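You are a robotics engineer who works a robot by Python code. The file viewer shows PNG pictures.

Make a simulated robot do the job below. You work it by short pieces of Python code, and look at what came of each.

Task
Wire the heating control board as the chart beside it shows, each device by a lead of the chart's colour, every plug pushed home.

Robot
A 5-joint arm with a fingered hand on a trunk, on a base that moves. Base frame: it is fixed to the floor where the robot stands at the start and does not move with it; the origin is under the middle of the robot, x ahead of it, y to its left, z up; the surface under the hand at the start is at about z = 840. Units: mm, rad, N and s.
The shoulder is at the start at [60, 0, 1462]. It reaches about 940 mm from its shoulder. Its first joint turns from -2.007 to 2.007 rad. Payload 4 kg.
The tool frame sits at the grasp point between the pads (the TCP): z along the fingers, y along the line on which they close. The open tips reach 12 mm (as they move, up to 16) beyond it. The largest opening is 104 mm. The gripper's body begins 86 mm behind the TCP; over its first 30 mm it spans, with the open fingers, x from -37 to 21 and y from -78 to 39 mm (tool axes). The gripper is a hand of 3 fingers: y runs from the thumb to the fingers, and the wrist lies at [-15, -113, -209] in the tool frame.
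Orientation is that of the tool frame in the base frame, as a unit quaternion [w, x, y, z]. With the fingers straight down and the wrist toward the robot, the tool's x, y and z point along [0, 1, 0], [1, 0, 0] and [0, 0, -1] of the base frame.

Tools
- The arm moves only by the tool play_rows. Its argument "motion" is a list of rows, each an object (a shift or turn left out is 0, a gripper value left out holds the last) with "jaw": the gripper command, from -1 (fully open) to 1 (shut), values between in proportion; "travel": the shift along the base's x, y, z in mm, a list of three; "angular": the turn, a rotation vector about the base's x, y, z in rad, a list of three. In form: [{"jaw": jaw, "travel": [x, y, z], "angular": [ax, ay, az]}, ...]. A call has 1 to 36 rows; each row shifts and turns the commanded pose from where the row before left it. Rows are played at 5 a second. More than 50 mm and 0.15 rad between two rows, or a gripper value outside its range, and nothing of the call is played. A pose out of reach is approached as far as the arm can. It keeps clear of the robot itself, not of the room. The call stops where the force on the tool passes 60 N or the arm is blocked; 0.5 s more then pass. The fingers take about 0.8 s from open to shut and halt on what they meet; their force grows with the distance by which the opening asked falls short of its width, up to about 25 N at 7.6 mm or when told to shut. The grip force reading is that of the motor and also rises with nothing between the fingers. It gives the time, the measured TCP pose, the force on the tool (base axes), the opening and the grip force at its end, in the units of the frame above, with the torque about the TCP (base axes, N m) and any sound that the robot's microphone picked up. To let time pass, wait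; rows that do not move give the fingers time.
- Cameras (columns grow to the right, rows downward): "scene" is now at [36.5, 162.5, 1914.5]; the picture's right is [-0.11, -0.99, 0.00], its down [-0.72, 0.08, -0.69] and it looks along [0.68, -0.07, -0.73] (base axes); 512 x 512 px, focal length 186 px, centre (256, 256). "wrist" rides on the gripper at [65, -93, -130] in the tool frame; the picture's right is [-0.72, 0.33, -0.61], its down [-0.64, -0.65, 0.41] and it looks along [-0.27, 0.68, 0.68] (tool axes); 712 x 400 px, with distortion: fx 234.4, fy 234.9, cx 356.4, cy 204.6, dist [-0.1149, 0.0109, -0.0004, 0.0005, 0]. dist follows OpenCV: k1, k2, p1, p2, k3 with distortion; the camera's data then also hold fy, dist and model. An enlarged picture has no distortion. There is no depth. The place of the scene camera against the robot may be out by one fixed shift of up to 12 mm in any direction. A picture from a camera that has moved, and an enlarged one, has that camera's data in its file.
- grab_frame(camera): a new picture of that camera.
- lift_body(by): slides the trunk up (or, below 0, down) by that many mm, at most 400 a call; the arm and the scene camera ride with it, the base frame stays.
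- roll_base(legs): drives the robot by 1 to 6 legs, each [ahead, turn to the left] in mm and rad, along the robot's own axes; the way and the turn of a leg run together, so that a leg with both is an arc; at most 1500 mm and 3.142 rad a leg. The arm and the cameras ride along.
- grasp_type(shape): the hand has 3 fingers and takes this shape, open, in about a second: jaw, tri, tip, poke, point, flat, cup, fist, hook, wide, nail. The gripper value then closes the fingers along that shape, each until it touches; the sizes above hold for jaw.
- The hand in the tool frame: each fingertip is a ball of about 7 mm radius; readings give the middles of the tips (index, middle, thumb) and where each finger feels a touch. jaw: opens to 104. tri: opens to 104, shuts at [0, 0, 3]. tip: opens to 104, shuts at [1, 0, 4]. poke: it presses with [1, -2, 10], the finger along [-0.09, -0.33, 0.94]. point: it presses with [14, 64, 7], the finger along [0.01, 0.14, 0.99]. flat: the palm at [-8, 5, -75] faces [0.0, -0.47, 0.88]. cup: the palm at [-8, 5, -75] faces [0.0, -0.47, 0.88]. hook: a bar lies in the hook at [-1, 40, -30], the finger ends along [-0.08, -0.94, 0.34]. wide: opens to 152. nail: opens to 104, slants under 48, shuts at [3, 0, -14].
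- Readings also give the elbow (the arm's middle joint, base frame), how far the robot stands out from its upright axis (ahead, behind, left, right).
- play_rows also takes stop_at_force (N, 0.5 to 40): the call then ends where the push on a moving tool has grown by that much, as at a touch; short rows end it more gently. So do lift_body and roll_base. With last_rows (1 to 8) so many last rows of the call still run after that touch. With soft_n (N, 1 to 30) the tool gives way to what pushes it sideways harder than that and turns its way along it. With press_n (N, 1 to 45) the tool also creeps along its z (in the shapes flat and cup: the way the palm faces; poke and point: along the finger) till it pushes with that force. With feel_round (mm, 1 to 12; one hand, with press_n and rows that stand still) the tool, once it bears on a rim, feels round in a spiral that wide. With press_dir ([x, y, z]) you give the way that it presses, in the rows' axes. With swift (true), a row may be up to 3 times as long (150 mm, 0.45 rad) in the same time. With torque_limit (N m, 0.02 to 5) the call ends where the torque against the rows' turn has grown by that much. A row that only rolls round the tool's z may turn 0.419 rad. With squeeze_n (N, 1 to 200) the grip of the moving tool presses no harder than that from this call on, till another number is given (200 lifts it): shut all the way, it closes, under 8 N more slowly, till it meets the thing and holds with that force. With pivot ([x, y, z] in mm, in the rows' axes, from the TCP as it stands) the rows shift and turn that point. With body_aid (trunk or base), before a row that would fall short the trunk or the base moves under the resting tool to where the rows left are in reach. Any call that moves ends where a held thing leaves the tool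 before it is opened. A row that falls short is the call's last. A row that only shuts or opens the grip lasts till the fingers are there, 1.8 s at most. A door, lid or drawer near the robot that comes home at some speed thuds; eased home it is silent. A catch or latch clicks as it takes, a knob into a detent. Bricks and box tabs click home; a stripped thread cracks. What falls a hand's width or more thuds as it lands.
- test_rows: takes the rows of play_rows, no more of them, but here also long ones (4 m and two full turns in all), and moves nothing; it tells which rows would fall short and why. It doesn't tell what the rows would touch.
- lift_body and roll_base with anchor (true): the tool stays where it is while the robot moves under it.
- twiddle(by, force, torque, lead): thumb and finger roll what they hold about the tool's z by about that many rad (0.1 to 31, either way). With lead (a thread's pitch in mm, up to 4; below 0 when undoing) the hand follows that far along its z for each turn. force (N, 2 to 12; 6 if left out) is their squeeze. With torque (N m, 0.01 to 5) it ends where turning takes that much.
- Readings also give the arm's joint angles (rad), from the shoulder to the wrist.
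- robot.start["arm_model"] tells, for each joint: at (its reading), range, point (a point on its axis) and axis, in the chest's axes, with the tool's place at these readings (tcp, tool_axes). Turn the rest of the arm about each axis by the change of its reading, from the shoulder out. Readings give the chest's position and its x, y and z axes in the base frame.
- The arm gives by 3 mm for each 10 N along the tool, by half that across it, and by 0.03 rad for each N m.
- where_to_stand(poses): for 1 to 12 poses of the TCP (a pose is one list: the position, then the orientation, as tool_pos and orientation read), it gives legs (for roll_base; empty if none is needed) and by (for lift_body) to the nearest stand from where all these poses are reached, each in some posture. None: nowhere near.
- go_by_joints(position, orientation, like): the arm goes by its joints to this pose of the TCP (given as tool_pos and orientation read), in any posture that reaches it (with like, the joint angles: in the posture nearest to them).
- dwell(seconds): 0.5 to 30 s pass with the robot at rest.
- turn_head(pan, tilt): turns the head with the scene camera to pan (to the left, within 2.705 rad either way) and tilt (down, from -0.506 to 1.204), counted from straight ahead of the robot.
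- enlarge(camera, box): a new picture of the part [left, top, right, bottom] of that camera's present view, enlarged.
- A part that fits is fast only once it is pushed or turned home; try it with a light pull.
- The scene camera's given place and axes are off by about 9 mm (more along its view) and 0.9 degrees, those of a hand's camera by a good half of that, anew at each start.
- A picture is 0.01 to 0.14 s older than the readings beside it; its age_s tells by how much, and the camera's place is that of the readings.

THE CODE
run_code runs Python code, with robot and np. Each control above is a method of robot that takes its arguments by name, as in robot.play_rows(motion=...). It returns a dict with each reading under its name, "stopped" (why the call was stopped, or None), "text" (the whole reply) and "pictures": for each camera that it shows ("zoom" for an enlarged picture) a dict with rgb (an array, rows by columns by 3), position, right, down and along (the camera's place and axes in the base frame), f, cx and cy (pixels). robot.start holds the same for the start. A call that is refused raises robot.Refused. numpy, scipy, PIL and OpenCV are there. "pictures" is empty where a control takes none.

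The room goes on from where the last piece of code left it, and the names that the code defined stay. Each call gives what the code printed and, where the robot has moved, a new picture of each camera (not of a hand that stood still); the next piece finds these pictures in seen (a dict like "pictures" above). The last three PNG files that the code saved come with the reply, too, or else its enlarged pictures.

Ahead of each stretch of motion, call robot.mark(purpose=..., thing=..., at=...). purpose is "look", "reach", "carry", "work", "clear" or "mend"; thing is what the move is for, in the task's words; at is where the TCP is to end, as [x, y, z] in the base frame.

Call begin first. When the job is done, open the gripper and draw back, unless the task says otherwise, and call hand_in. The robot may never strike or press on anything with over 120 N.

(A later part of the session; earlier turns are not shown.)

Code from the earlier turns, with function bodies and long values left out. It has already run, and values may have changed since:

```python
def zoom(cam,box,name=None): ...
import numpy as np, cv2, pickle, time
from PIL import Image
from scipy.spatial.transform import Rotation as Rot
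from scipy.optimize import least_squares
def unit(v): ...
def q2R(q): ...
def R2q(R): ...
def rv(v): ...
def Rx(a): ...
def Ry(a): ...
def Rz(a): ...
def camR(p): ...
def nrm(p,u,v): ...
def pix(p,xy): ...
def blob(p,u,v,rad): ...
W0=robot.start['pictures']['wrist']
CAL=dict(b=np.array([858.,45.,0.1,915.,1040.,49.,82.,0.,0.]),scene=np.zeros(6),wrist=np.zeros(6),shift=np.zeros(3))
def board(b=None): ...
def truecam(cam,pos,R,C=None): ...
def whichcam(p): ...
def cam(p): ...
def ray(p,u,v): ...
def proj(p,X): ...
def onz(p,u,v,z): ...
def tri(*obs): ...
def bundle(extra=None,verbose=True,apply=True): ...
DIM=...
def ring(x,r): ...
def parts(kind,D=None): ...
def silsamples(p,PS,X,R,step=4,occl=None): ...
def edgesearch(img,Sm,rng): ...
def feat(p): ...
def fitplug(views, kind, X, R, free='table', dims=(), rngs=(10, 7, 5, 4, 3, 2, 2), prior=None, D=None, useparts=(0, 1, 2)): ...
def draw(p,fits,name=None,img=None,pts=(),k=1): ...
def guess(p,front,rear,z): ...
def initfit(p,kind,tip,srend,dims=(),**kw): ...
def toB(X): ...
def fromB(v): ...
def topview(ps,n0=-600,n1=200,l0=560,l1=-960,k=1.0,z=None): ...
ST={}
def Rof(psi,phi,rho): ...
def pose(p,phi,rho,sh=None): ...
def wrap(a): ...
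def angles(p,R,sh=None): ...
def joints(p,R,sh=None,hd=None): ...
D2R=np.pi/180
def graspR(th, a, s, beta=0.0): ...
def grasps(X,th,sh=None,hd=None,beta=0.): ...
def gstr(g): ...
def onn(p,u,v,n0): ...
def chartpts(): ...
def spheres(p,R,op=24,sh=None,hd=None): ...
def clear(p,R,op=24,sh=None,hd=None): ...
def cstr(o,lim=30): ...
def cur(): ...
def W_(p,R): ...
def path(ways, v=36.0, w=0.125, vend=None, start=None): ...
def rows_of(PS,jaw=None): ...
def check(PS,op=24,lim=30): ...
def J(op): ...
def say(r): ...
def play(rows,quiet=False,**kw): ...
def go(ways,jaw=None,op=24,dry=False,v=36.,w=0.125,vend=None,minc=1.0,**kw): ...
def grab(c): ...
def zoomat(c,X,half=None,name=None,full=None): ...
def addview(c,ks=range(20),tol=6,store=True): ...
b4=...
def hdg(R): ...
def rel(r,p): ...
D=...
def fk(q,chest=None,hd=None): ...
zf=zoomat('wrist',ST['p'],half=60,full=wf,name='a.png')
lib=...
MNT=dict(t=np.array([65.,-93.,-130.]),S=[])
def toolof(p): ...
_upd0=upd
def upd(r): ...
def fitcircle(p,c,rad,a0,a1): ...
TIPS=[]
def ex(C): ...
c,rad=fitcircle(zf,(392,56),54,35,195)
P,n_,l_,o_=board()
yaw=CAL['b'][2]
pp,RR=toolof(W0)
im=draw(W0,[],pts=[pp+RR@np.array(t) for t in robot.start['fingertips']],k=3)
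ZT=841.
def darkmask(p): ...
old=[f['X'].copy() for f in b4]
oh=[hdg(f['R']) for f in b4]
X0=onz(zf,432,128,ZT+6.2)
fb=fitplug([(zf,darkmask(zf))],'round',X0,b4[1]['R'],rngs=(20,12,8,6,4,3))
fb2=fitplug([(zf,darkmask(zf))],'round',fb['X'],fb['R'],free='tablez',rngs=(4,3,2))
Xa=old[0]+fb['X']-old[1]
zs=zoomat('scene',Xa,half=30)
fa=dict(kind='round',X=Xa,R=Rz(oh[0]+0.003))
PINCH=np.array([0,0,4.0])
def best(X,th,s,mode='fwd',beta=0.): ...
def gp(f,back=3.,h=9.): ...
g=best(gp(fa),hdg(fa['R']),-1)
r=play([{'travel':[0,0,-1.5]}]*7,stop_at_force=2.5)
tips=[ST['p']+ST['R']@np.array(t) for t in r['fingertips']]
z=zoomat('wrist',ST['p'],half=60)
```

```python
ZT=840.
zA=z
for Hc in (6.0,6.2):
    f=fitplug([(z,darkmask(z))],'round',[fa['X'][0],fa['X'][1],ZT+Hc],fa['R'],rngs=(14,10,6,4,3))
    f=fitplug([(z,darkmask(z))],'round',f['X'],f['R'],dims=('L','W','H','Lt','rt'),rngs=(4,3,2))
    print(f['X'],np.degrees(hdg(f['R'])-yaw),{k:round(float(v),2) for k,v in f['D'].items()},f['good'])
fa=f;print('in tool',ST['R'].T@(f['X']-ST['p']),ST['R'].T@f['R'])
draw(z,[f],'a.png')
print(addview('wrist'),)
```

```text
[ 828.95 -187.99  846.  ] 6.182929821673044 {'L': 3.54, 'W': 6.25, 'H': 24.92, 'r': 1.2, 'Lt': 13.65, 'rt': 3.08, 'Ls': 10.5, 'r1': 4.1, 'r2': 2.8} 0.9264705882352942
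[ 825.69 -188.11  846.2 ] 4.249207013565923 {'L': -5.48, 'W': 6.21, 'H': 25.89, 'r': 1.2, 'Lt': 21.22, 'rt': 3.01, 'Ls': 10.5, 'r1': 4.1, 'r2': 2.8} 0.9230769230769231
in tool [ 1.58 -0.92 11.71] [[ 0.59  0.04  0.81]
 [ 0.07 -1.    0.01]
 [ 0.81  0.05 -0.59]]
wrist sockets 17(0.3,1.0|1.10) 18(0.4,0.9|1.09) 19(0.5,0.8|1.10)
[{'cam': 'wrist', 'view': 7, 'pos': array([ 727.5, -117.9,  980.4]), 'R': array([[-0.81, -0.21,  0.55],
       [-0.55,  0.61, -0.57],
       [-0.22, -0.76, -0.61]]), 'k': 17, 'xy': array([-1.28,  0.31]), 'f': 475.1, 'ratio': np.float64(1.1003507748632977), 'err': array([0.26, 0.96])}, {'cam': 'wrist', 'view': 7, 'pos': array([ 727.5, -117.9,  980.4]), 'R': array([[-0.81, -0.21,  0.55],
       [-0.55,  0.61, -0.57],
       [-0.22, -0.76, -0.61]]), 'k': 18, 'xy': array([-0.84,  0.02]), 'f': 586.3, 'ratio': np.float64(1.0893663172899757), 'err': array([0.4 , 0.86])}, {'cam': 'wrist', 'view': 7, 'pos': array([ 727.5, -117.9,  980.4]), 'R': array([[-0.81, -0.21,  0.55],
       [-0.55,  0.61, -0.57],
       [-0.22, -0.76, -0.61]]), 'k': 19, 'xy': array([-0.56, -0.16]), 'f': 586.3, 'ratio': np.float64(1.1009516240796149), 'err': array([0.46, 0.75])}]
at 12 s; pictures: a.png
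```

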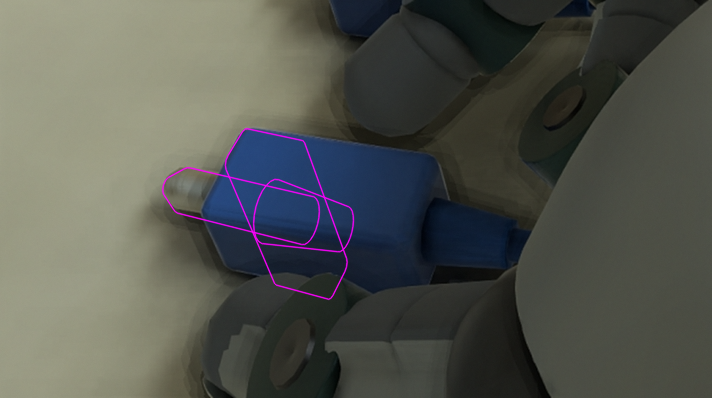

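```python
src=open('lib2.py').read().replace("r.append(x*0.05)","r.append(x[:len(idx)]*0.05);r.append(np.array([(D2[k]-DIM[kind][k])*dw for k in dims]))").replace("useparts=(0,1,2)):","useparts=(0,1,2),dw=1.0):").replace("DIM={","DIM0={")
open('lib2.py','w').write(src);exec(src)
MASK={}
def setmask(name,p,poly): MASK[name]=np.array([nrm(p,*q) for q in poly])
def mk(p,name):
    poly=pix(p,MASK[name]).astype(np.float32)
    return lambda q:cv2.pointPolygonTest(poly,(float(q[0]),float(q[1])),True)>-5
setmask('open',zA,[(200,500),(203,340),(215,305),(245,283),(285,272),(315,275),(335,270),(375,288),(420,281),(495,279),(518,266),(514,240),(530,160),(570,90),(650,20),(680,0),(900,-100),(900,500)])
for Hc in (6.2,):
    f=fitplug([(zA,mk(zA,'open'))],'round',[Xa[0],Xa[1],ZT+Hc],Rz(oh[0]),rngs=(14,10,6,4,3));print(f['X'],f['good'])
    f=fitplug([(zA,mk(zA,'open'))],'round',f['X'],f['R'],dims=('L','W','H','Lt','rt'),rngs=(5,4,3,2))
    print(f['X'],np.degrees(hdg(f['R'])-yaw),{k:round(float(v),2) for k,v in f['D'].items()},f['good'])
fa=f;print('in tool',ST['R'].T@(f['X']-ST['p']),ST['R'].T@f['R'])
draw(zA,[f],'a.png',k=2);
```

```text
[ 821.26 -190.8   846.2 ] 0.574468085106383
[ 821.04 -190.75  846.2 ] 8.213543100898795 {'L': 27.62, 'W': 14.27, 'H': 13.03, 'r': 1.2, 'Lt': 9.97, 'rt': 2.75, 'Ls': 10.5, 'r1': 4.1, 'r2': 2.8} 0.8478260869565217
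in tool [-1.47  0.46  7.53] [[ 0.59  0.    0.81]
 [-0.   -1.    0.01]
 [ 0.81 -0.   -0.59]]
at 12 s; pictures: a.png
```

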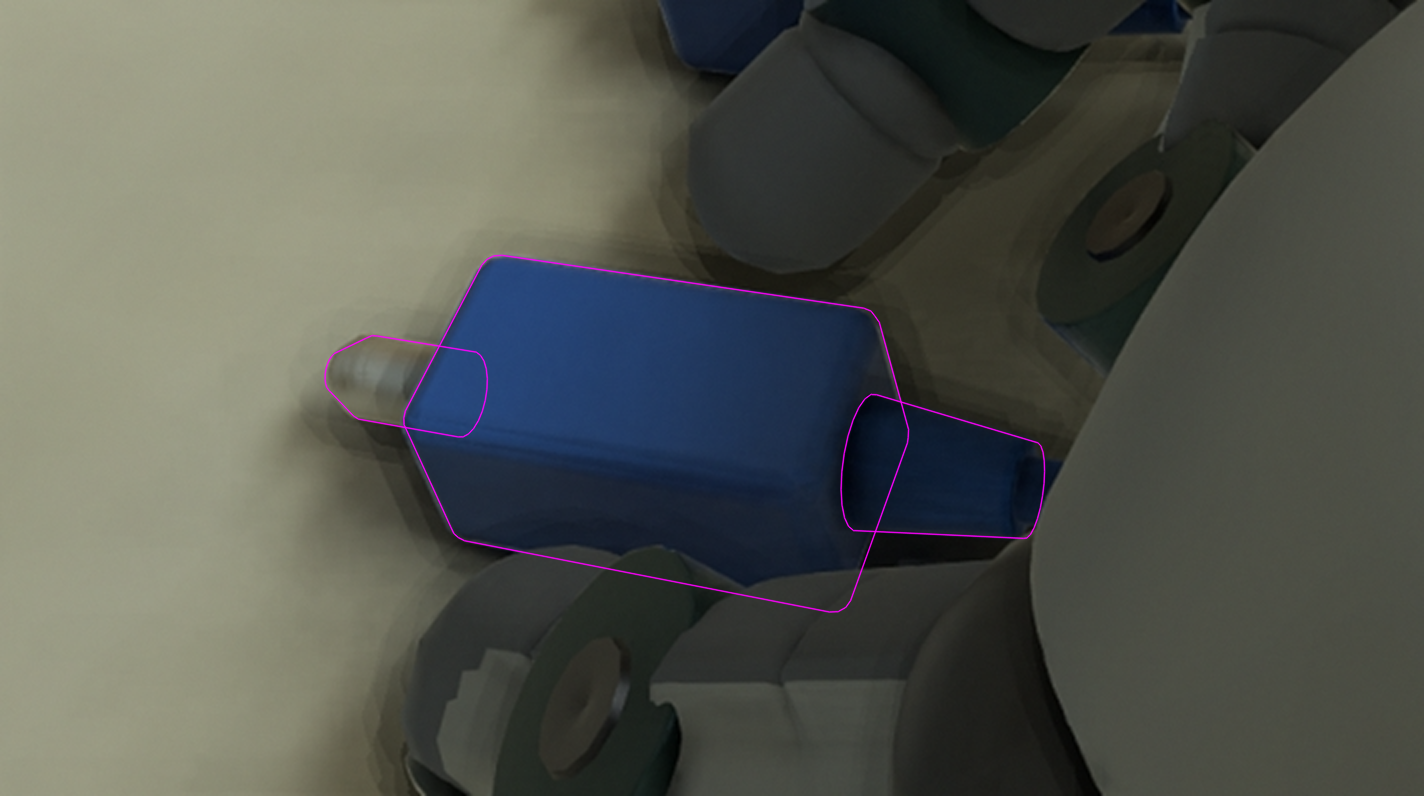

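```python
for k in DIM: DIM[k].update(L=27.7,W=14.3,H=12.8,Ls=10)
robot.mark(purpose='reach',thing='first plug of the blue lead for the kitchen valve',at=[float(x) for x in ST['p']])
r=play([{'travel':[0,0,0.6]},{'jaw':1.0}]);print(r['fingertips'],r.get('touch'))
z=zoomat('wrist',ST['p'],half=60,name='a.png')
robot.mark(purpose='carry',thing='blue plug to OUT D',at=[float(x) for x in P[18]-n_*16])
c=cur();r=go([c+[0,0,45,0,0]],v=20);print(r['fingertips'],r.get('touch'))
z=zoomat('wrist',ST['p'],half=60,name='b.png')
```

```text
t 13.3 stop: None B [-100.4 -223.5  851.7] F [-0.7, -0.6, 2.3] w 7.2 gf 9.1 ['touch: [[1.2, 6.6, 4.5], -, [-1.6, -12.1, 6.7]]']
[[1.3, 11.3, 5.2], [-9.4, -3.9, -47.4], [1.3, -14.8, 4.9]] [[1.2, 6.6, 4.5], None, [-1.6, -12.1, 6.7]]
rows 5 | tips 9 tip@1; table 18 mid@1
t 14.7 stop: None B [-103.4 -222.7  895.4] F [0.1, -0.1, -0.5] w 9.8 gf 10.5 ['touch: [[0.6, 7.9, 3.9], -, [0.5, -7.6, 2.9]]']
   miss [-0.1 -1.1  1.5] [-3. -2. -3.]
[[1.1, 11.2, 4.7], [-8.8, -3.3, -58.3], [0.9, -13.5, 3.7]] [[0.6, 7.9, 3.9], None, [0.5, -7.6, 2.9]]
at 15 s; pictures: scene, wrist, a.png, b.png
```

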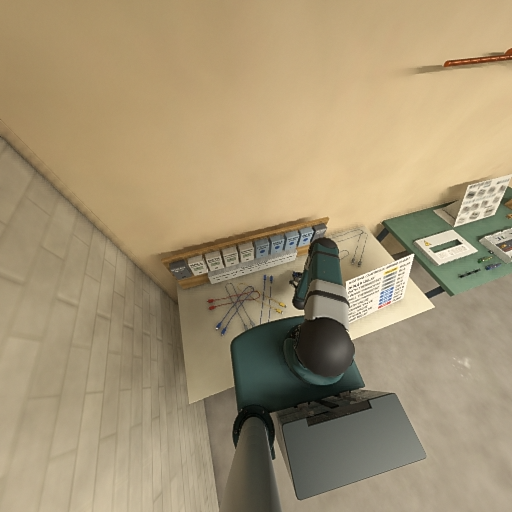

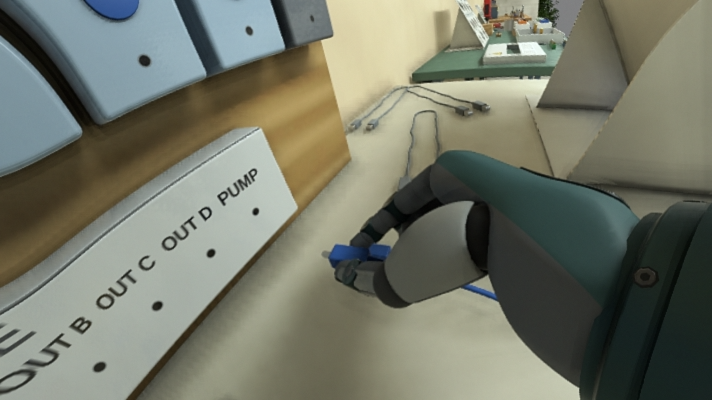

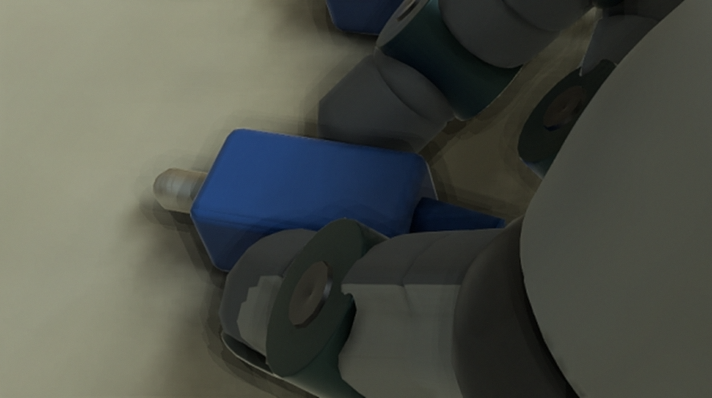

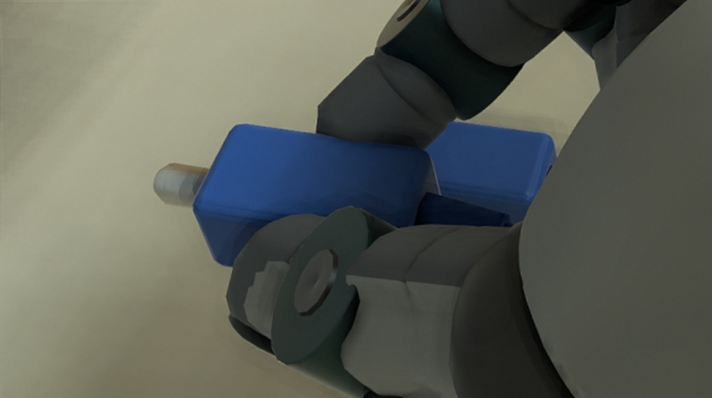

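```python
setmask('shut',z,[(225,500),(226,300),(232,262),(255,230),(290,214),(325,216),(345,207),(365,210),(393,232),(420,226),(500,226),(520,222),(528,170),(570,90),(650,20),(680,0),(900,-100),(900,500)])
lib=r'''
HAND={}
def inhand(kind=None,name=None,rngs=(10,7,5,4,3,2),t0=None,M0=None,quiet=False,mask='shut',sy=0.7,sr=0.05):
    kind=kind or HAND['kind'];t0=HAND['t'] if t0 is None else t0;M0=HAND['M'] if M0 is None else M0
    p,R=ST['p'],ST['R'];z=zoomat('wrist',p+R@(t0+M0[:,0]*4),half=60,full=ST['wf']);sg=np.sign(M0[1,1])
    def prior(X,Q):
        t=R.T@(X-p);M=R.T@Q
        return np.r_[(t[1]-0.0)/sy,M[1,0]/(sr*2),M[1,2]/sr,(t-t0)/6]
    f=fitplug([(z,mk(z,mask))],kind,p+R@t0,R@M0,free='all',rngs=rngs,prior=prior)
    t=R.T@(f['X']-p);M=R.T@f['R'];HAND.update(kind=kind,t=t,M=M,z=z,f=f)
    tipv=np.array([DIM[kind]['L']/2+DIM[kind]['Lt'],0,0]);HAND['tip']=t+M@tipv
    if not quiet: print('inhand t',np.round(t,1),'tip',np.round(HAND['tip'],1),'lean %.1f yaw %.1f roll %.1f'%(np.degrees(np.arctan2(M[2,0],abs(M[0,0]))),np.degrees(np.arcsin(M[1,0])),np.degrees(np.arcsin(M[1,2]))),'good %.2f n %d'%(f['good'],f['n']))
    if name: draw(z,[f],name)
    return f
def solve_at(Xtip,dirv=None,upw=0.0,x0=None):
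    # tool pose (5 dof) with the held plug's tip at Xtip and its axis along dirv
    P,n,l,o=board();dirv=n if dirv is None else dirv;M=HAND['M'];tp=HAND['tip'];best=None
    def res(x):
        R=pose(x[:3],x[3],x[4]);Q=R@M
        return np.r_[x[:3]+R@tp-Xtip,(Q[:,0]-dirv)*100,Q[2,1]*100*upw]
    for ph,rh in ([(0.9,2.0),(0.9,-2.0),(0.6,1.0),(0.6,-1.0)] if x0 is None else [x0[3:]]):
        s=least_squares(res,np.r_[Xtip-dirv*25,ph,rh]);x=s.x;x[4]=wrap(x[4]);R=pose(x[:3],x[3],x[4])
        sc=s.cost+(50 if x[3]<0.1 else 0)+(50 if upw and (R@M)[2,2]<0 else 0)
        if best is None or sc<best[0]-1e-3: best=(sc,x,R)
    return best[1],best[2]
'''
open('lib7.py','w').write(lib);exec(lib)
HAND.update(kind='round',t=np.array([-1.5,0.5,7.5]),M=graspR(0,54*D2R,-1).T)
inhand(name='a.png')
addview('wrist');s=bundle(ex);P,n_,l_,o_=board();yaw=CAL['b'][2]
inhand()
for gap in (10,-10):
    x,R=solve_at(P[18]-n_*gap);print(x,np.degrees(x[3:]),cstr(clear(x[:3],R,14)),(R@HAND['M']))
```

```text
inhand t [0.  0.1 7.5] tip [14.1 -0.1 26.8] lean 53.8 yaw -0.3 roll 1.5 good 0.81 n 78
wrist sockets 7(0.5,0.1|1.04) 8(0.5,0.0|1.04) 9(0.5,-0.0|0.93) 16(0.6,-0.4|1.09) 17(0.5,-0.3|1.10) 18(0.4,-0.1|1.10) 19(0.4,-0.1|1.09)
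b [ 889.1326   41.202     0.1128  916.1193 1046.1017   50.0003   83.9989    0.0251    0.0253] 
 sd [1.3984 0.9074 0.0015 1.2917 1.29   0.0048 0.0094 0.0451 0.1734]
scene [ 1.4997 -4.0796  6.7842  0.0089  0.0046  0.0024] [ 3.2129 -3.7672 -1.4376]
wrist [-1.9933 -2.4597  5.1464  0.003  -0.0089 -0.0122] 
 sd [0.5246 0.5229 1.7824 0.0012 0.0016 0.0013]
(('scene', 1), 20, 0.05, array([-0., -0.,  0.]), array([-0.1, -0. , -0.1]))
(('scene', 2), 14, 0.04, array([ 0.1, -0.1, -0.1]), array([-0. , -0.1, -0. ]))
(('scene', 5), 19, 0.04, array([ 0. , -0. , -0.1]), array([-0.1, -0.1, -0. ]))
(('wrist', 0), 15, 0.13, array([-0.2,  0.1,  0.1]), array([-0.5, -1.5,  0.9]))
(('wrist', 3), 14, 0.13, array([ 0.3,  0.4, -0.1]), array([-0.6,  1.1,  0.1]))
(('wrist', 6), 6, 0.08, array([-0.5, -0.3, -0.2]), array([-0.4, -0.4,  0.2]))
(('wrist', 7), 3, 0.05, array([ 0.5, -0.3,  0.2]), array([ 0.2, -0.7, -0.5]))
(('wrist', 8), 7, 0.05, array([-0.2,  0.2, -0. ]), array([-0. ,  0.5,  0.9]))
inhand t [ 0.2 -0.1  7.3] tip [14.3 -0.3 26.5] lean 53.6 yaw -0.5 roll 1.2 good 0.78 n 78
[ 869.45 -139.2   919.82    0.78    1.65] [44.71 94.64] wc 29 tip [[ 0.99 -0.1   0.05]
 [ 0.11  0.87 -0.49]
 [-0.    0.49  0.87]]
[ 889.33 -137.02  919.78    0.79    1.68] [45.2  96.06] wc 9 tip [[ 0.99 -0.1   0.06]
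 [ 0.11  0.86 -0.5 ]
 [-0.    0.51  0.86]]
at 15 s; pictures: a.png
```

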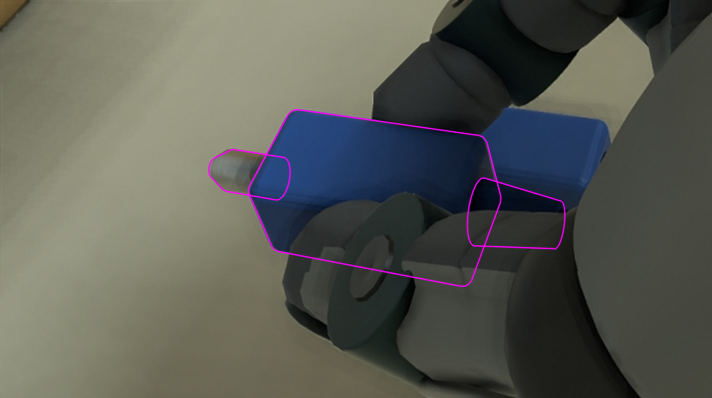

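```python
lib=r'''
def align(k,name='a.png',refit=True):
    P,n,l,o=board()
    if refit: inhand()
    got=addview('wrist',tol=4)
    p=ST['wf'];cp,cR=cam(p);tip=ST['p']+ST['R']@HAND['tip'];d=np.zeros(3)
    if got:
        ks=[g['k'] for g in got];xy=np.array([g['xy'] for g in got]);wt=1/(0.12+np.linalg.norm(P[ks]-P[k],axis=1)/700)
        def res(x):
            c=((P[ks]-P[k])@rv(x[3:]).T+P[k]+x[:3]-cp)@cR
            return np.r_[((c[:,:2]/c[:,2:]-xy)*c[:,2:]*wt[:,None]).ravel(),x[:3]/0.7,x[3:]/0.002]
        d=least_squares(res,np.zeros(6),loss='soft_l1').x[:3]
    S=P[k]+d;e=tip-S;Q=ST['R']@HAND['M'];HAND['S']=S
    print('socket shift',np.round([d@n,d@l,d[2]],2),'| tip-socket n,l,z',np.round([e@n,e@l,e[2]],2),'| axis yaw %.1f pitch %.1f roll %.1f'%(np.degrees(np.arcsin(Q[:,0]@l)),np.degrees(np.arcsin(Q[2,0])),np.degrees(np.arctan2(Q[2,1],Q[2,2]))))
    if name: draw(HAND['z'],[HAND['f']],name,pts=[S])
    return e
'''
open('lib8.py','w').write(lib);exec(lib)
x,R=solve_at(P[18]-n_*7)
xm=x.copy();xm[:3]-=n_*25
r=go([xm,x],op=14,v=25,vend=3)
e=align(18)
zs=zoomat('scene',P[18],half=25);draw(zs,[HAND['f']],'b.png',pts=[P[18]])
```

```text
rows 9 | wc 26 tip@9
t 16.9 stop: None B [ -37.3 -176.5  918.1] F [0.7, -0.3, -0.7] w 9.8 gf 11.0 ['touch: [[0.8, 6.3, 4.2], -, [0.8, -8.1, 2.9]]']
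   miss [ 0.9  0.2 -0.4] [ 5. -3. -6.]
inhand t [0.1 0.  7.7] tip [13.8  0.2 27.2] lean 54.8 yaw 0.4 roll 2.3 good 0.84 n 77
wrist sockets 6(1.7,-1.0|0.99) 7(1.1,-0.1|1.02) 17(0.5,-1.2|1.11) 18(0.4,-0.9|1.07) 19(0.4,-0.6|1.10)
socket shift [ 0.12 -0.96 -0.61] | tip-socket n,l,z [-5.97  0.81 -0.63] | axis yaw -0.5 pitch -1.3 roll 30.7
at 17 s; pictures: scene, wrist, a.png, b.png
```

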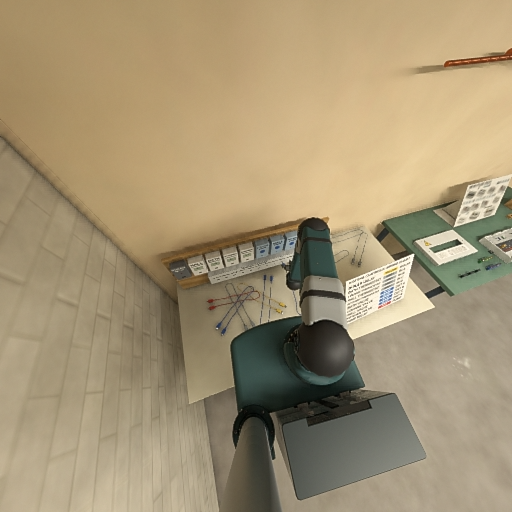

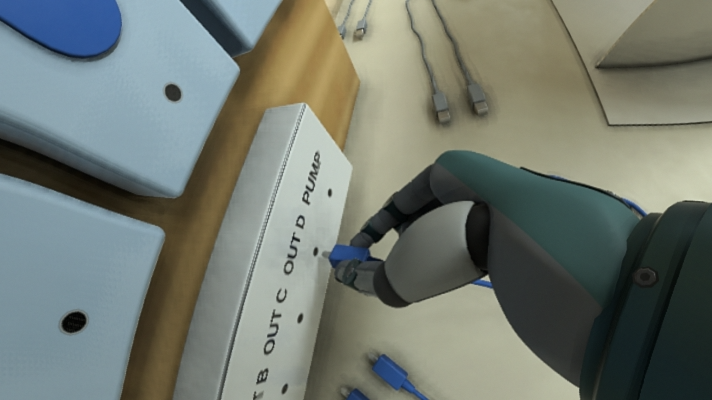

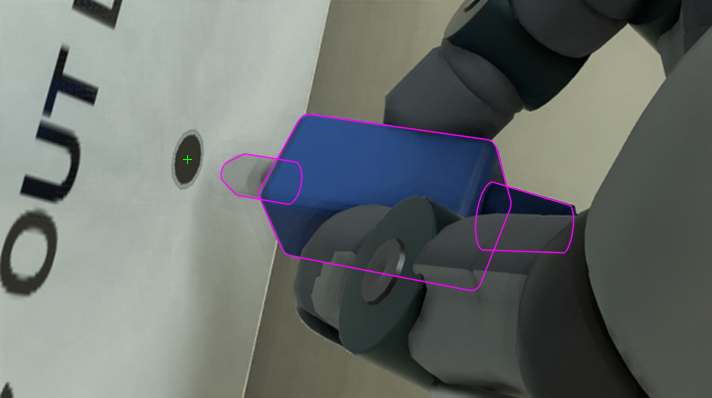

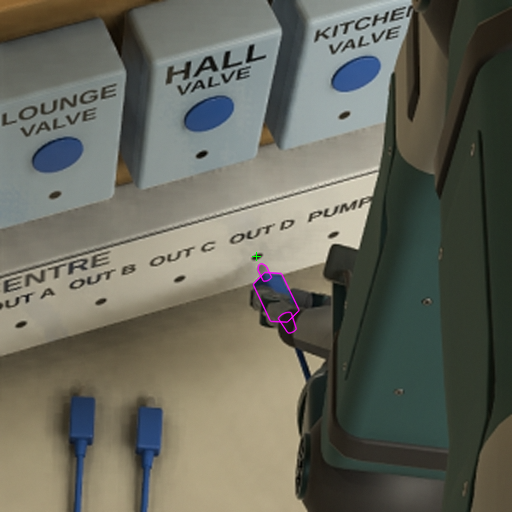

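```python
lib=r'''
def tipnow(): return ST['p']+ST['R']@HAND['tip']
def tiprows(targets,upw=0.):
    # rows that shift the held tip by the given offsets (from where it is now), keeping its axis
    Q=ST['R']@HAND['M'];t0=tipnow();c=cur();PS=[];x=c
    for d in [np.zeros(3)]+list(targets):
        x,R=solve_at(t0+d,Q[:,0],x0=x);PS.append((x[:3],R))
    return rows_of(PS)
def depth():
    P,n,l,o=board();e=tipnow()-HAND['S'];return np.round([e@n,e@l,e[2]],2)
'''
open('lib9.py','w').write(lib);exec(lib)
robot.mark(purpose='work',thing='push blue plug into OUT D',at=[float(x) for x in P[18]-n_*20])
lat=-(e-n_*(e@n_))
T=[lat+n_*2]+[lat+n_*d for d in (4,5.5,7,8.5,10,11)]
r=play(tiprows(T),stop_at_force=5);print(depth())
inhand(name='a.png');print(depth())
```

```text
t 18.8 stop: None B [ -26.8 -177.8  918.4] F [-3.0, -0.8, -0.1] w 9.9 gf 23.7 ['touch: [[0.7, 6.8, 4.0], -, [1.0, -8.4, 3.2]]']
[ 3.4  -0.    0.11]
inhand t [-0.5  0.3  7.4] tip [12.3  0.3 27.5] lean 57.4 yaw 0.2 roll 1.5 good 0.79 n 75
[ 2.71  0.54 -1.15]
at 19 s; pictures: scene, wrist, a.png
```

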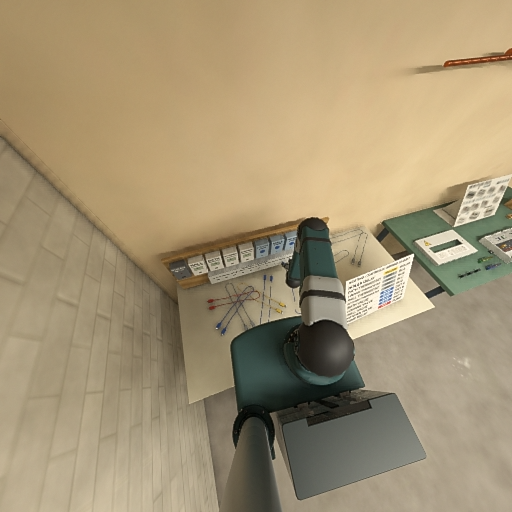

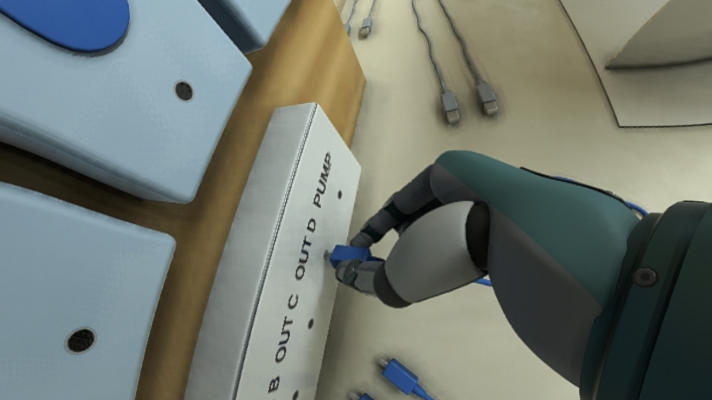

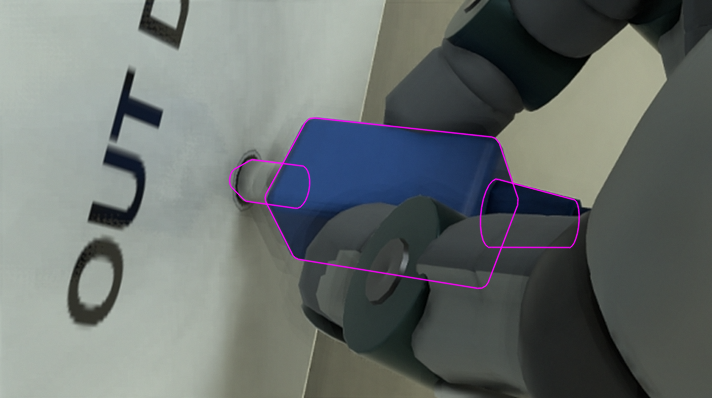

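```python
r=play(tiprows([n_*d for d in (1.5,3,4.5,6,7.5,9,10)]),stop_at_force=14);print(depth(),r['fingertips'],r['torque'])
inhand(name='a.png');print(depth())
Image.fromarray(HAND['z']['rgb']).save('b.png')
```

```text
t 20.5 stop: None B [ -20.1 -177.7  918.8] F [-8.0, -2.9, -0.4] w 9.0 gf 24.8 ['touch: [[1.0, 8.1, 3.6], -, [0.5, -6.4, 1.7]]', 'heard: snap']
[10.83  0.49 -0.03] [[1.1, 11.2, 4.7], [-7.4, -2.8, -59.9], [-0.4, -11.8, 1.8]] [0.0, 0.03, -0.01]
inhand t [-1.2  1.3  7.2] tip [11.7  0.7 27.2] lean 57.2 yaw -1.3 roll 1.1 good 0.93 n 74
[10.26  0.33 -0.54]
at 21 s; pictures: scene, wrist, a.png, b.png
```

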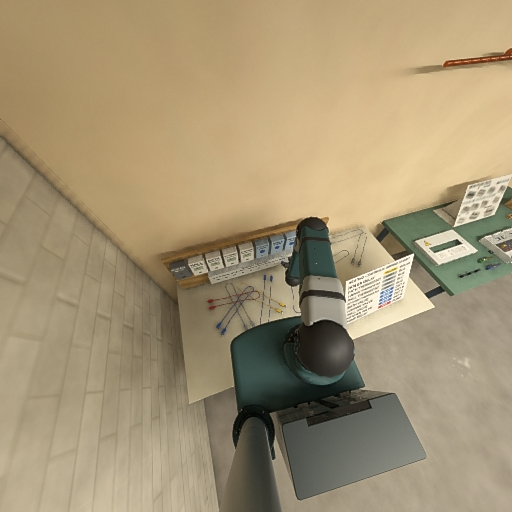

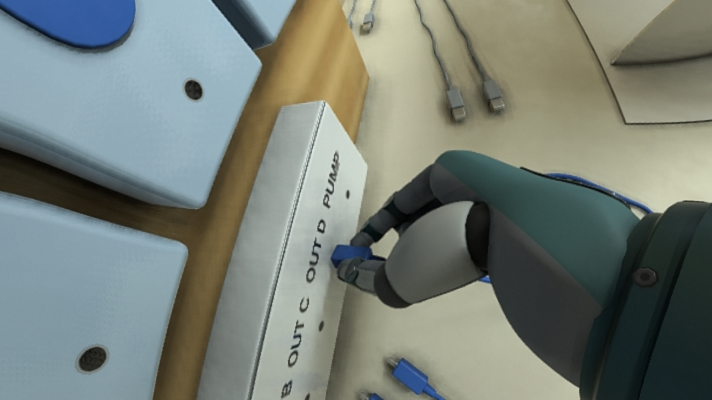

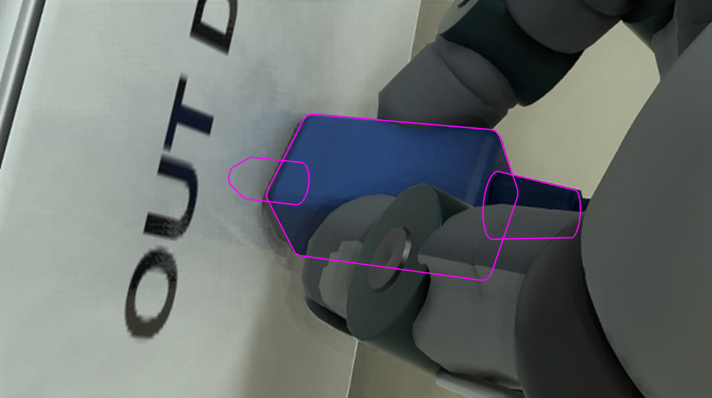

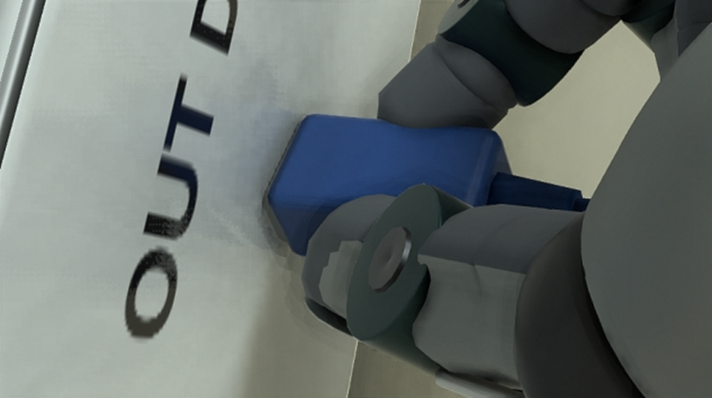

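```python
r=play(tiprows([n_*d for d in (-2,-3.6)])+[{}, {}]);print(depth(),r['text'].split('\n')[3:5])
inhand(name='a.png');print(depth())
```

```text
t 21.6 stop: None B [ -19.3 -177.2  919. ] F [-2.2, -0.4, -0.6] w 8.9 gf 25.2 ['mean force: [-2.28, -0.15, -0.94]', 'touch: [[0.5, 7.8, 4.4], -, [1.0, -6.7, 3.9]]']
[ 8.18  1.01 -2.23] ['contact_force: [-2.2, -0.4, -0.6]', 'mean force: [-2.28, -0.15, -0.94]']
inhand t [-0.8  1.2  7.7] tip [12.1  0.6 27.8] lean 57.3 yaw -1.3 roll 1.5 good 0.89 n 75
[ 8.9   1.11 -2.19]
at 22 s; pictures: scene, wrist, a.png
```

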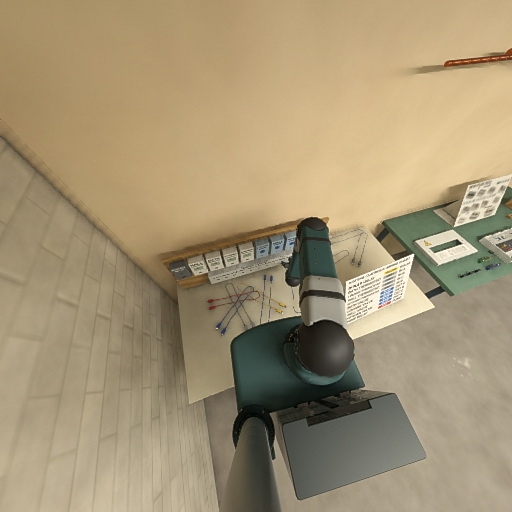

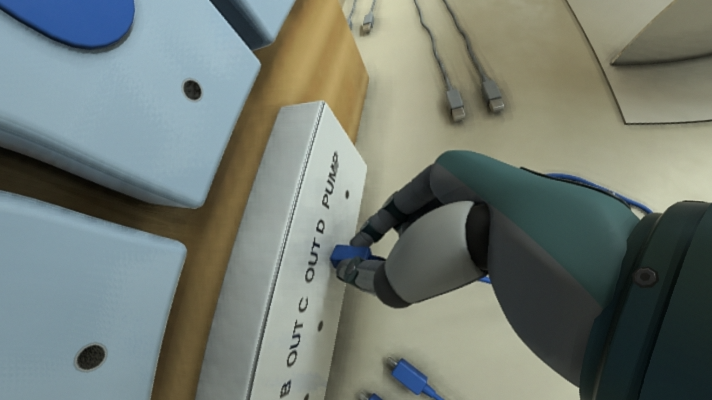

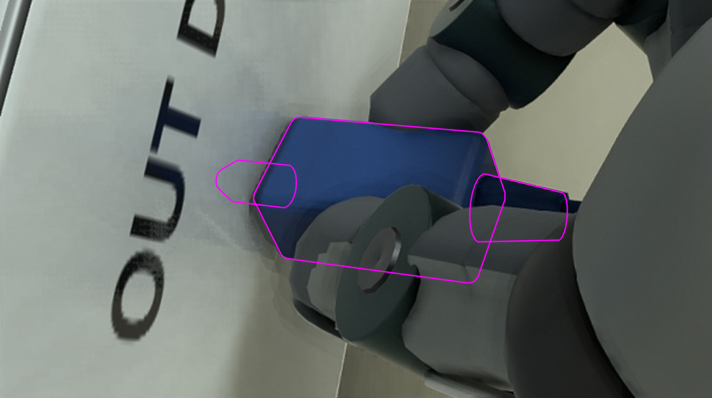

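```python
r=play(tiprows([n_*d for d in (-1.5,-3.0)])+[{}, {}])
e=align(18)
```

```text
t 22.9 stop: None B [ -22.3 -176.3  918.2] F [2.9, 1.3, 0.8] w 9.4 gf 25.0 ['mean force: [2.24, 0.41, -1.71]', 'touch: [[1.3, 6.8, 4.3], -, [2.3, -8.0, 3.1]]']
inhand t [0.3 0.4 8.5] tip [13.4  1.  28.4] lean 56.5 yaw 1.5 roll 3.9 good 0.90 n 78
wrist sockets 6(-2.1,-0.6|1.08) 7(-1.7,-1.0|1.07) 17(-1.7,-0.8|1.17) 19(-1.7,-0.8|1.13)
socket shift [ 1.45 -0.42  1.07] | tip-socket n,l,z [10.31 -0.18 -2.35] | axis yaw -0.6 pitch -3.5 roll 33.4
at 23 s; pictures: scene, wrist, a.png
```

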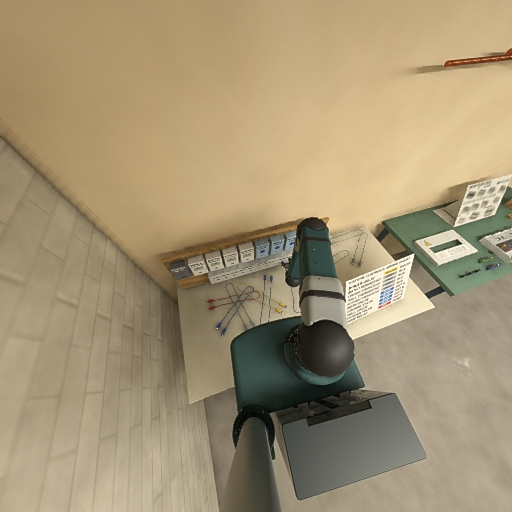

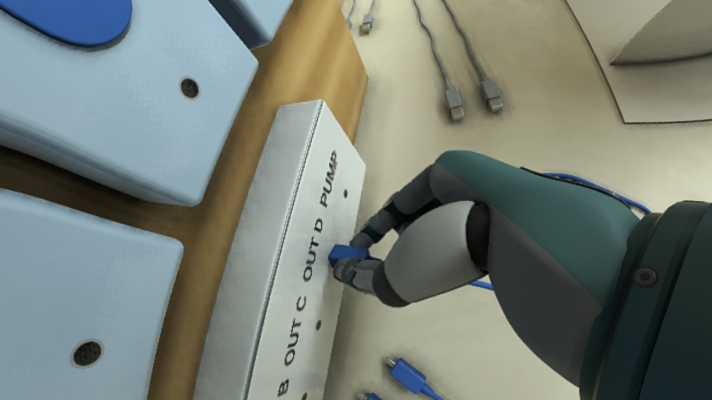

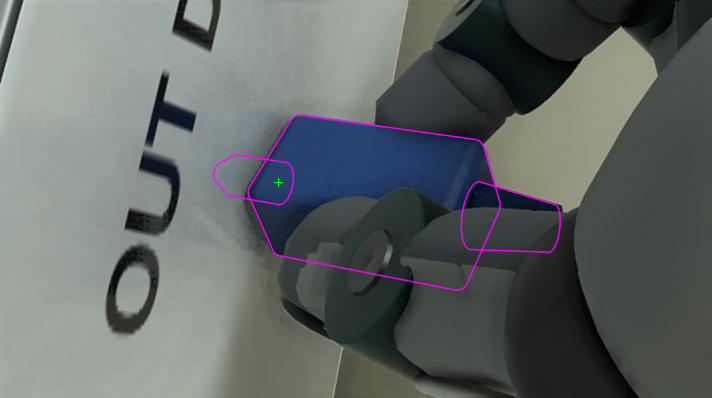

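```python
lib=r'''
_upd1=upd
def upd(r):
    _upd1(r);ST['pc']=ST['p'];ST['p']=0.5*(ST['p']+ST['pr']);d=ST['p']-ST['pc']
    ST['camshift']=d;return r
'''
def release(ways,op=27,**kw):
    c=cur();back=c.copy();back[:3]+=-ST['R'][:,2]*28
    PS=path([back]+list(ways),**kw);check(PS,op)
    r=play([{'jaw':J(op)}]+rows_of(PS));print('   miss',np.round(ST['p']-PS[-1][0],1));return r
g=best(gp(fb),hdg(fb['R']),-1);print(gstr(g))
robot.mark(purpose='clear',thing='blue plug in OUT D',at=[float(x) for x in g['p']+[0,0,95]])
r=release([np.r_[g['p']+[0,0,95],g['phi'],g['rho']]],v=28)
got=addview('wrist')
zoomat('wrist',fb['X'],half=110,name='a.png');zoomat('wrist',P[18]-n_*15,half=70,name='b.png');zoomat('scene',fromB([-120,-200,850]),half=45,name='c.png')
```

```text
(R fwd a=45 m=0.89)
rows 9 | wc 18 tip@1
t 26.1 stop: None B [ -95.9 -263.4  945.5] F [-0.4, 0.4, 0.2] w 26.7 gf 0.1 []
   miss [-2.4  1.1 -1.6]
wrist sockets 7(-0.6,0.6|1.04) 8(-0.7,0.7|1.05) 9(-0.7,0.7|0.92) 17(-0.8,0.4|1.13) 19(-0.9,0.5|1.10)
at 26 s; pictures: scene, wrist, a.png, b.png, c.png
```

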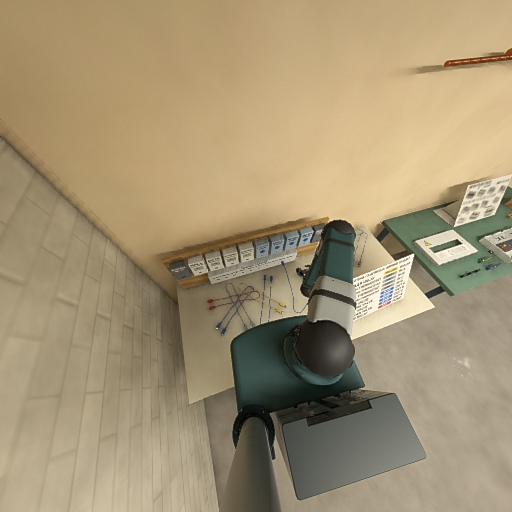

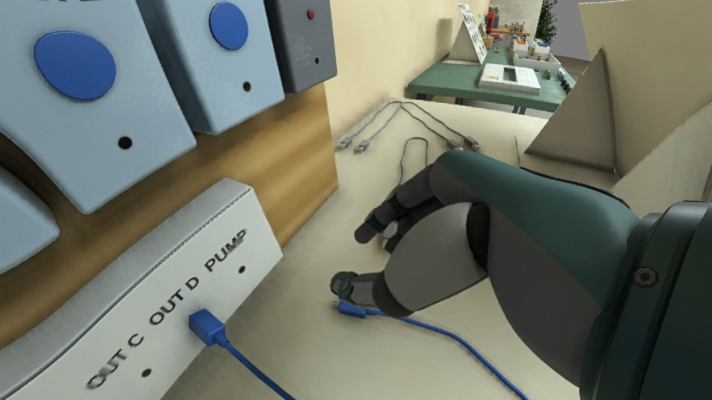

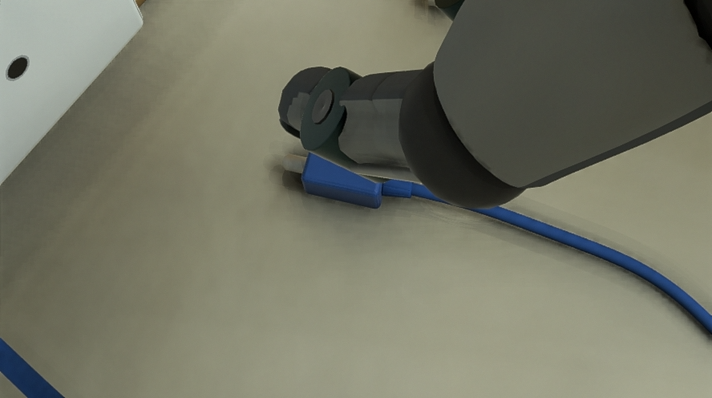

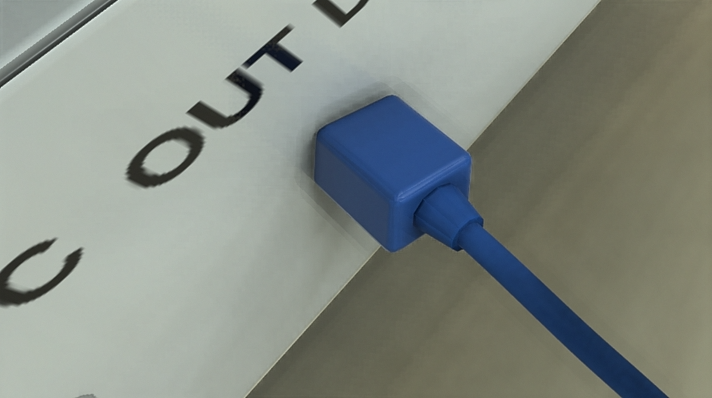

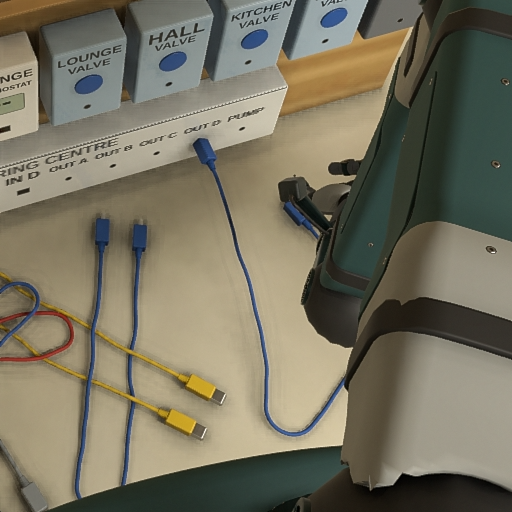

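```python
lib=r'''
CORR={}
def ckey(p): return (whichcam(p),)+tuple(np.round(p['position'],1))+tuple(np.round(p['along'],4))
def cam(p):
    P,R=truecam(whichcam(p),p['position'],camR(p));dv=CORR.get(ckey(p))
    if dv is not None: P=P+dv[:3];R=rv(dv[3:])@R
    return P,R
def settool():
    p=ST['wf'];dv=CORR.get(ckey(p),np.zeros(6));P0,R0_=truecam('wrist',p['position'],camR(p));t,R=toolof(p)
    ST['p']=P0+dv[:3]+rv(dv[3:])@(t-P0);ST['R']=rv(dv[3:])@R
_upd1=globals().get('_upd1',upd)
def upd(r):
    _upd1(r);k=ckey(ST['wf'])
    if k not in CORR: CORR[k]=np.r_[0.5*(ST['pr']-ST['p']),0,0,0]
    settool();return r
def refine(c='wrist',near=None,quiet=True,store=True):
    import io,contextlib
    with contextlib.redirect_stdout(io.StringIO()): got=addview(c,tol=4.5,store=store)
    p=grab(c);P=board()[0];k=ckey(p)
    if not got: print(c,'no sockets');return got
    P0,R0_=truecam(c,p['position'],camR(p));ks=[g['k'] for g in got];xy=np.array([g['xy'] for g in got])
    m=np.r_[0.5*(ST['pr']-toolof(p)[0]),0,0,0] if c=='wrist' else np.zeros(6)
    wt=np.full(len(ks),1/0.12) if near is None else 1/(0.06+np.linalg.norm(P[ks]-near,axis=1)/900)
    def res(x):
        cc=(P[ks]-P0-x[:3])@(rv(x[3:])@R0_)
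        return np.r_[((cc[:,:2]/cc[:,2:]-xy)*cc[:,2:]*wt[:,None]).ravel(),(x-m)[:3]/0.8,x[3:]/0.0025]
    s=least_squares(res,m,loss='soft_l1',x_scale=[1,1,1,.003,.003,.003]);CORR[k]=s.x
    if c=='wrist': settool()
    print(c,'refined by',ks,np.round(s.x[:3],1),np.round(s.x[3:]*1000,1),'res %.2f'%np.abs(s.fun[:2*len(ks)]/np.repeat(wt,2)).max())
    return got
def align(k,name='a.png'):
    P,n,l,o=board();refine(near=P[k]);inhand();S=P[k];HAND['S']=S;e=tipnow()-S;Q=ST['R']@HAND['M']
    print('tip-socket n,l,z',np.round([e@n,e@l,e[2]],2),'| axis yaw %.1f pitch %.1f roll %.1f'%(np.degrees(np.arcsin(Q[:,0]@l)),np.degrees(np.arcsin(Q[2,0])),np.degrees(np.arctan2(Q[2,1],Q[2,2]))))
    if name: draw(HAND['z'],[HAND['f']],name,pts=[S])
    return e
'''
open('lib10.py','w').write(lib);exec(lib)
upd(ST['r']);refine(near=P[18],store=False)
z=zoomat('wrist',P[18]-n_*15,half=70)
Q=Rz(yaw)@Rx(31*D2R)
f=fitplug([(z,None)],'round',P[18]-n_*13.85,Q,free='all',rngs=(14,10,6,4,3,2),useparts=(0,2))
def pr(X,R): 
    e=X+R[:,0]*13.85-P[18];return np.array([e@l_,e[2],(e@n_)])*30
print(toB(f['X']+f['R'][:,0]*13.85)-toB(P[18]),np.degrees(Rot.from_matrix(Rz(-yaw)@f['R']).as_euler('xyz')),f['good'])
f2=fitplug([(z,None)],'round',f['X'],f['R'],free='all',dims=('L','W','H','r','r1','r2'),rngs=(5,4,3,2),useparts=(0,2),prior=pr)
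print(f2['D'],np.degrees(Rot.from_matrix(Rz(-yaw)@f2['R']).as_euler('xyz')),f2['good'])
draw(z,[f2],'a.png')
z=zoomat('wrist',fb['X'],half=60)
X0=onz(ST['wf'],352,309,ZT+6.4);fb=fitplug([(z,mk(z,'open'))],'round',X0,Rz(yaw+22*D2R),rngs=(25,16,10,6,4,3));draw(z,[fb],'b.png')
print(toB(fb['X']),np.degrees(hdg(fb['R'])-yaw),fb['good'],[gstr(g) for g in grasps(gp(fb),hdg(fb['R']))])
```

```text
wrist refined by [7, 8, 9, 17, 19] [-0.6 -0.6  0.5] [-0.8  0.6 -0. ] res 0.07
[ 1.19  0.14 -1.82] [35.43  1.81 -0.62] 0.8592592592592593
{'L': np.float64(27.29032634102157), 'W': np.float64(14.744019832434645), 'H': np.float64(12.689191462404015), 'r': np.float64(1.7451242022079834), 'Lt': 10, 'rt': 2.75, 'Ls': 10, 'r1': np.float64(3.9704972839387276), 'r2': np.float64(2.9086145737017968)} [33.64  0.1  -0.76] 0.9774436090225563
[ -82.51 -265.65  846.4 ] 14.365097744637476 0.85 ['(L rev a=-53 m=-1.72)', '(R fwd a=35 m=0.97)']
at 26 s; pictures: a.png, b.png
```

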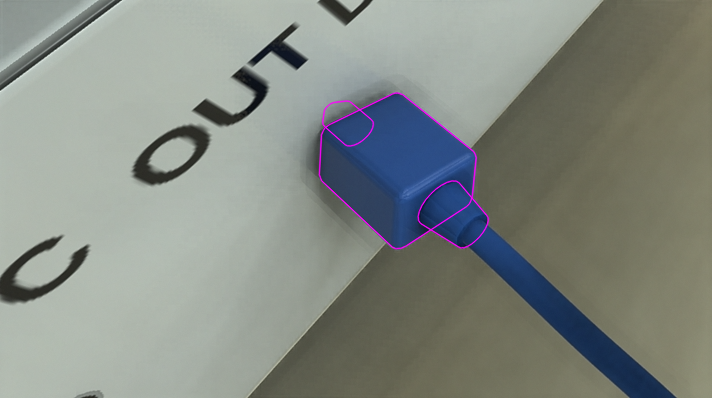

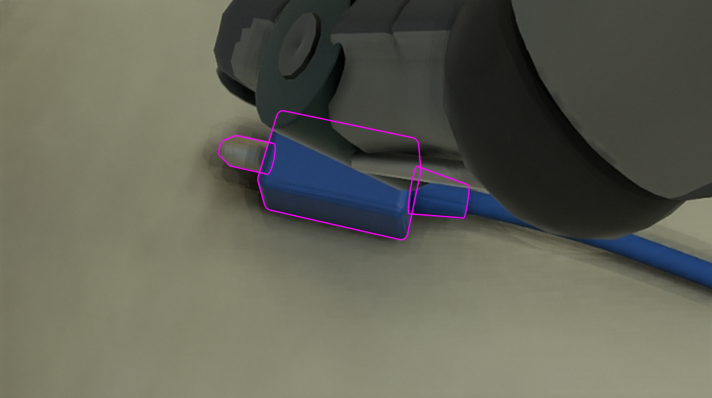

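```python
for k in DIM: DIM[k].update(L=27.3,W=14.7,H=12.7,r=1.7,r1=4.0,r2=2.9)
setmask('hand',ST['wf'],[(354,236),(362,224),(390,196),(430,168),(440,152),(460,149),(500,162),(560,174),(610,192),(640,216),(670,203),(705,198),(705,396),(582,396),(540,360),(505,320),(489,280),(455,293),(412,312),(400,318),(385,315),(372,310),(340,300),(331,290),(331,280),(338,272),(352,270),(362,273),(384,271),(388,255),(383,248),(390,236),(380,235),(366,244),(357,243)])
lib=r'''
def gp(f,back=1.5,a=0.6):
    X=f['X']-f['R'][:,0]*back;X[2]=ZT+10.5;return X
def wayof(g,dz=0.): return np.r_[g['p']+[0,0,dz],g['phi'],g['rho']]
def touchdown(g,via=(),jaw=None,v=30,op=27):
    go(list(via)+[wayof(g,2.5)],v=v,vend=3,jaw=jaw,op=op)
    r=play([{'travel':[0,0,-1.5]}]*6,stop_at_force=2.0)
    return r
def between(f,name='a.png',rngs=(18,12,8,5,4,3,2)):
    z=zoomat('wrist',ST['p']+ST['R']@[0,0,8],half=60,full=ST['wf'])
    h=fitplug([(z,mk(z,'open'))],f['kind'],f['X'],f['R'],rngs=rngs)
    t=ST['R'].T@(h['X']-ST['p']);M=ST['R'].T@h['R'];HAND.update(kind=f['kind'],t=t*[1,0,1],M=M)
    print('between: t',np.round(t,1),'along %.1f'%((t-PINCH)@M[:,0]),'yaw %.1f'%np.degrees(np.arcsin(M[1,0])),'good %.2f'%h['good'])
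    if name: draw(z,[h],name)
    return h
'''
open('lib11.py','w').write(lib);exec(lib)
fb=fitplug([(z,mk(z,'hand'))],'round',fb['X']*[1,1,0]+[0,0,ZT+6.35],fb['R'],rngs=(8,6,4,3));print(toB(fb['X']),np.degrees(hdg(fb['R'])-yaw),fb['good'])
g=best(gp(fb),hdg(fb['R']),-1);print(gstr(g))
HAND.update(kind='round',t=g['R'].T@(fb['X']-g['p']),M=g['R'].T@fb['R']);HAND['tip']=HAND['t']+HAND['M'][:,0]*23.65
x,R=solve_at(P[7]+n_*10);print(np.degrees(x[3:]),cstr(clear(x[:3],R,14)))
robot.mark(purpose='reach',thing='second plug of the blue lead for the kitchen valve',at=[float(x) for x in g['p']])
r=touchdown(g,via=[wayof(g,35)]);h=between(fb)
```

```text
[ -82.22 -265.62  846.35] 14.186817556066325 0.926829268292683
(R fwd a=36 m=0.97)
[57.62 80.3 ] dev 7 tip
rows 7 | tips 6 tip@7; table 21 thb@7
t 27.9 stop: None B [ -86.1 -266.3  855.4] F [0.3, -0.4, -0.1] w 26.7 gf 0.0 []
   miss [-0.2  0.1 -0.9] [ 5. -2. -4.]
t 29.3 stop: stopped in row 4: the force on the tool changed by as much as was asked; the commanded pose now lies on the row's line, as far along as the tool got B [ -84.  -266.5  852.5] F [0.1, 0.0, 1.1] w 25.9 gf 0.1 ['touch: [[-5.8, 21.5, 12.0], -, -]']
between: t [-1.8 -1.4  6.3] along -0.0 yaw -0.5 good 0.88
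at 29 s; pictures: scene, wrist, a.png
```

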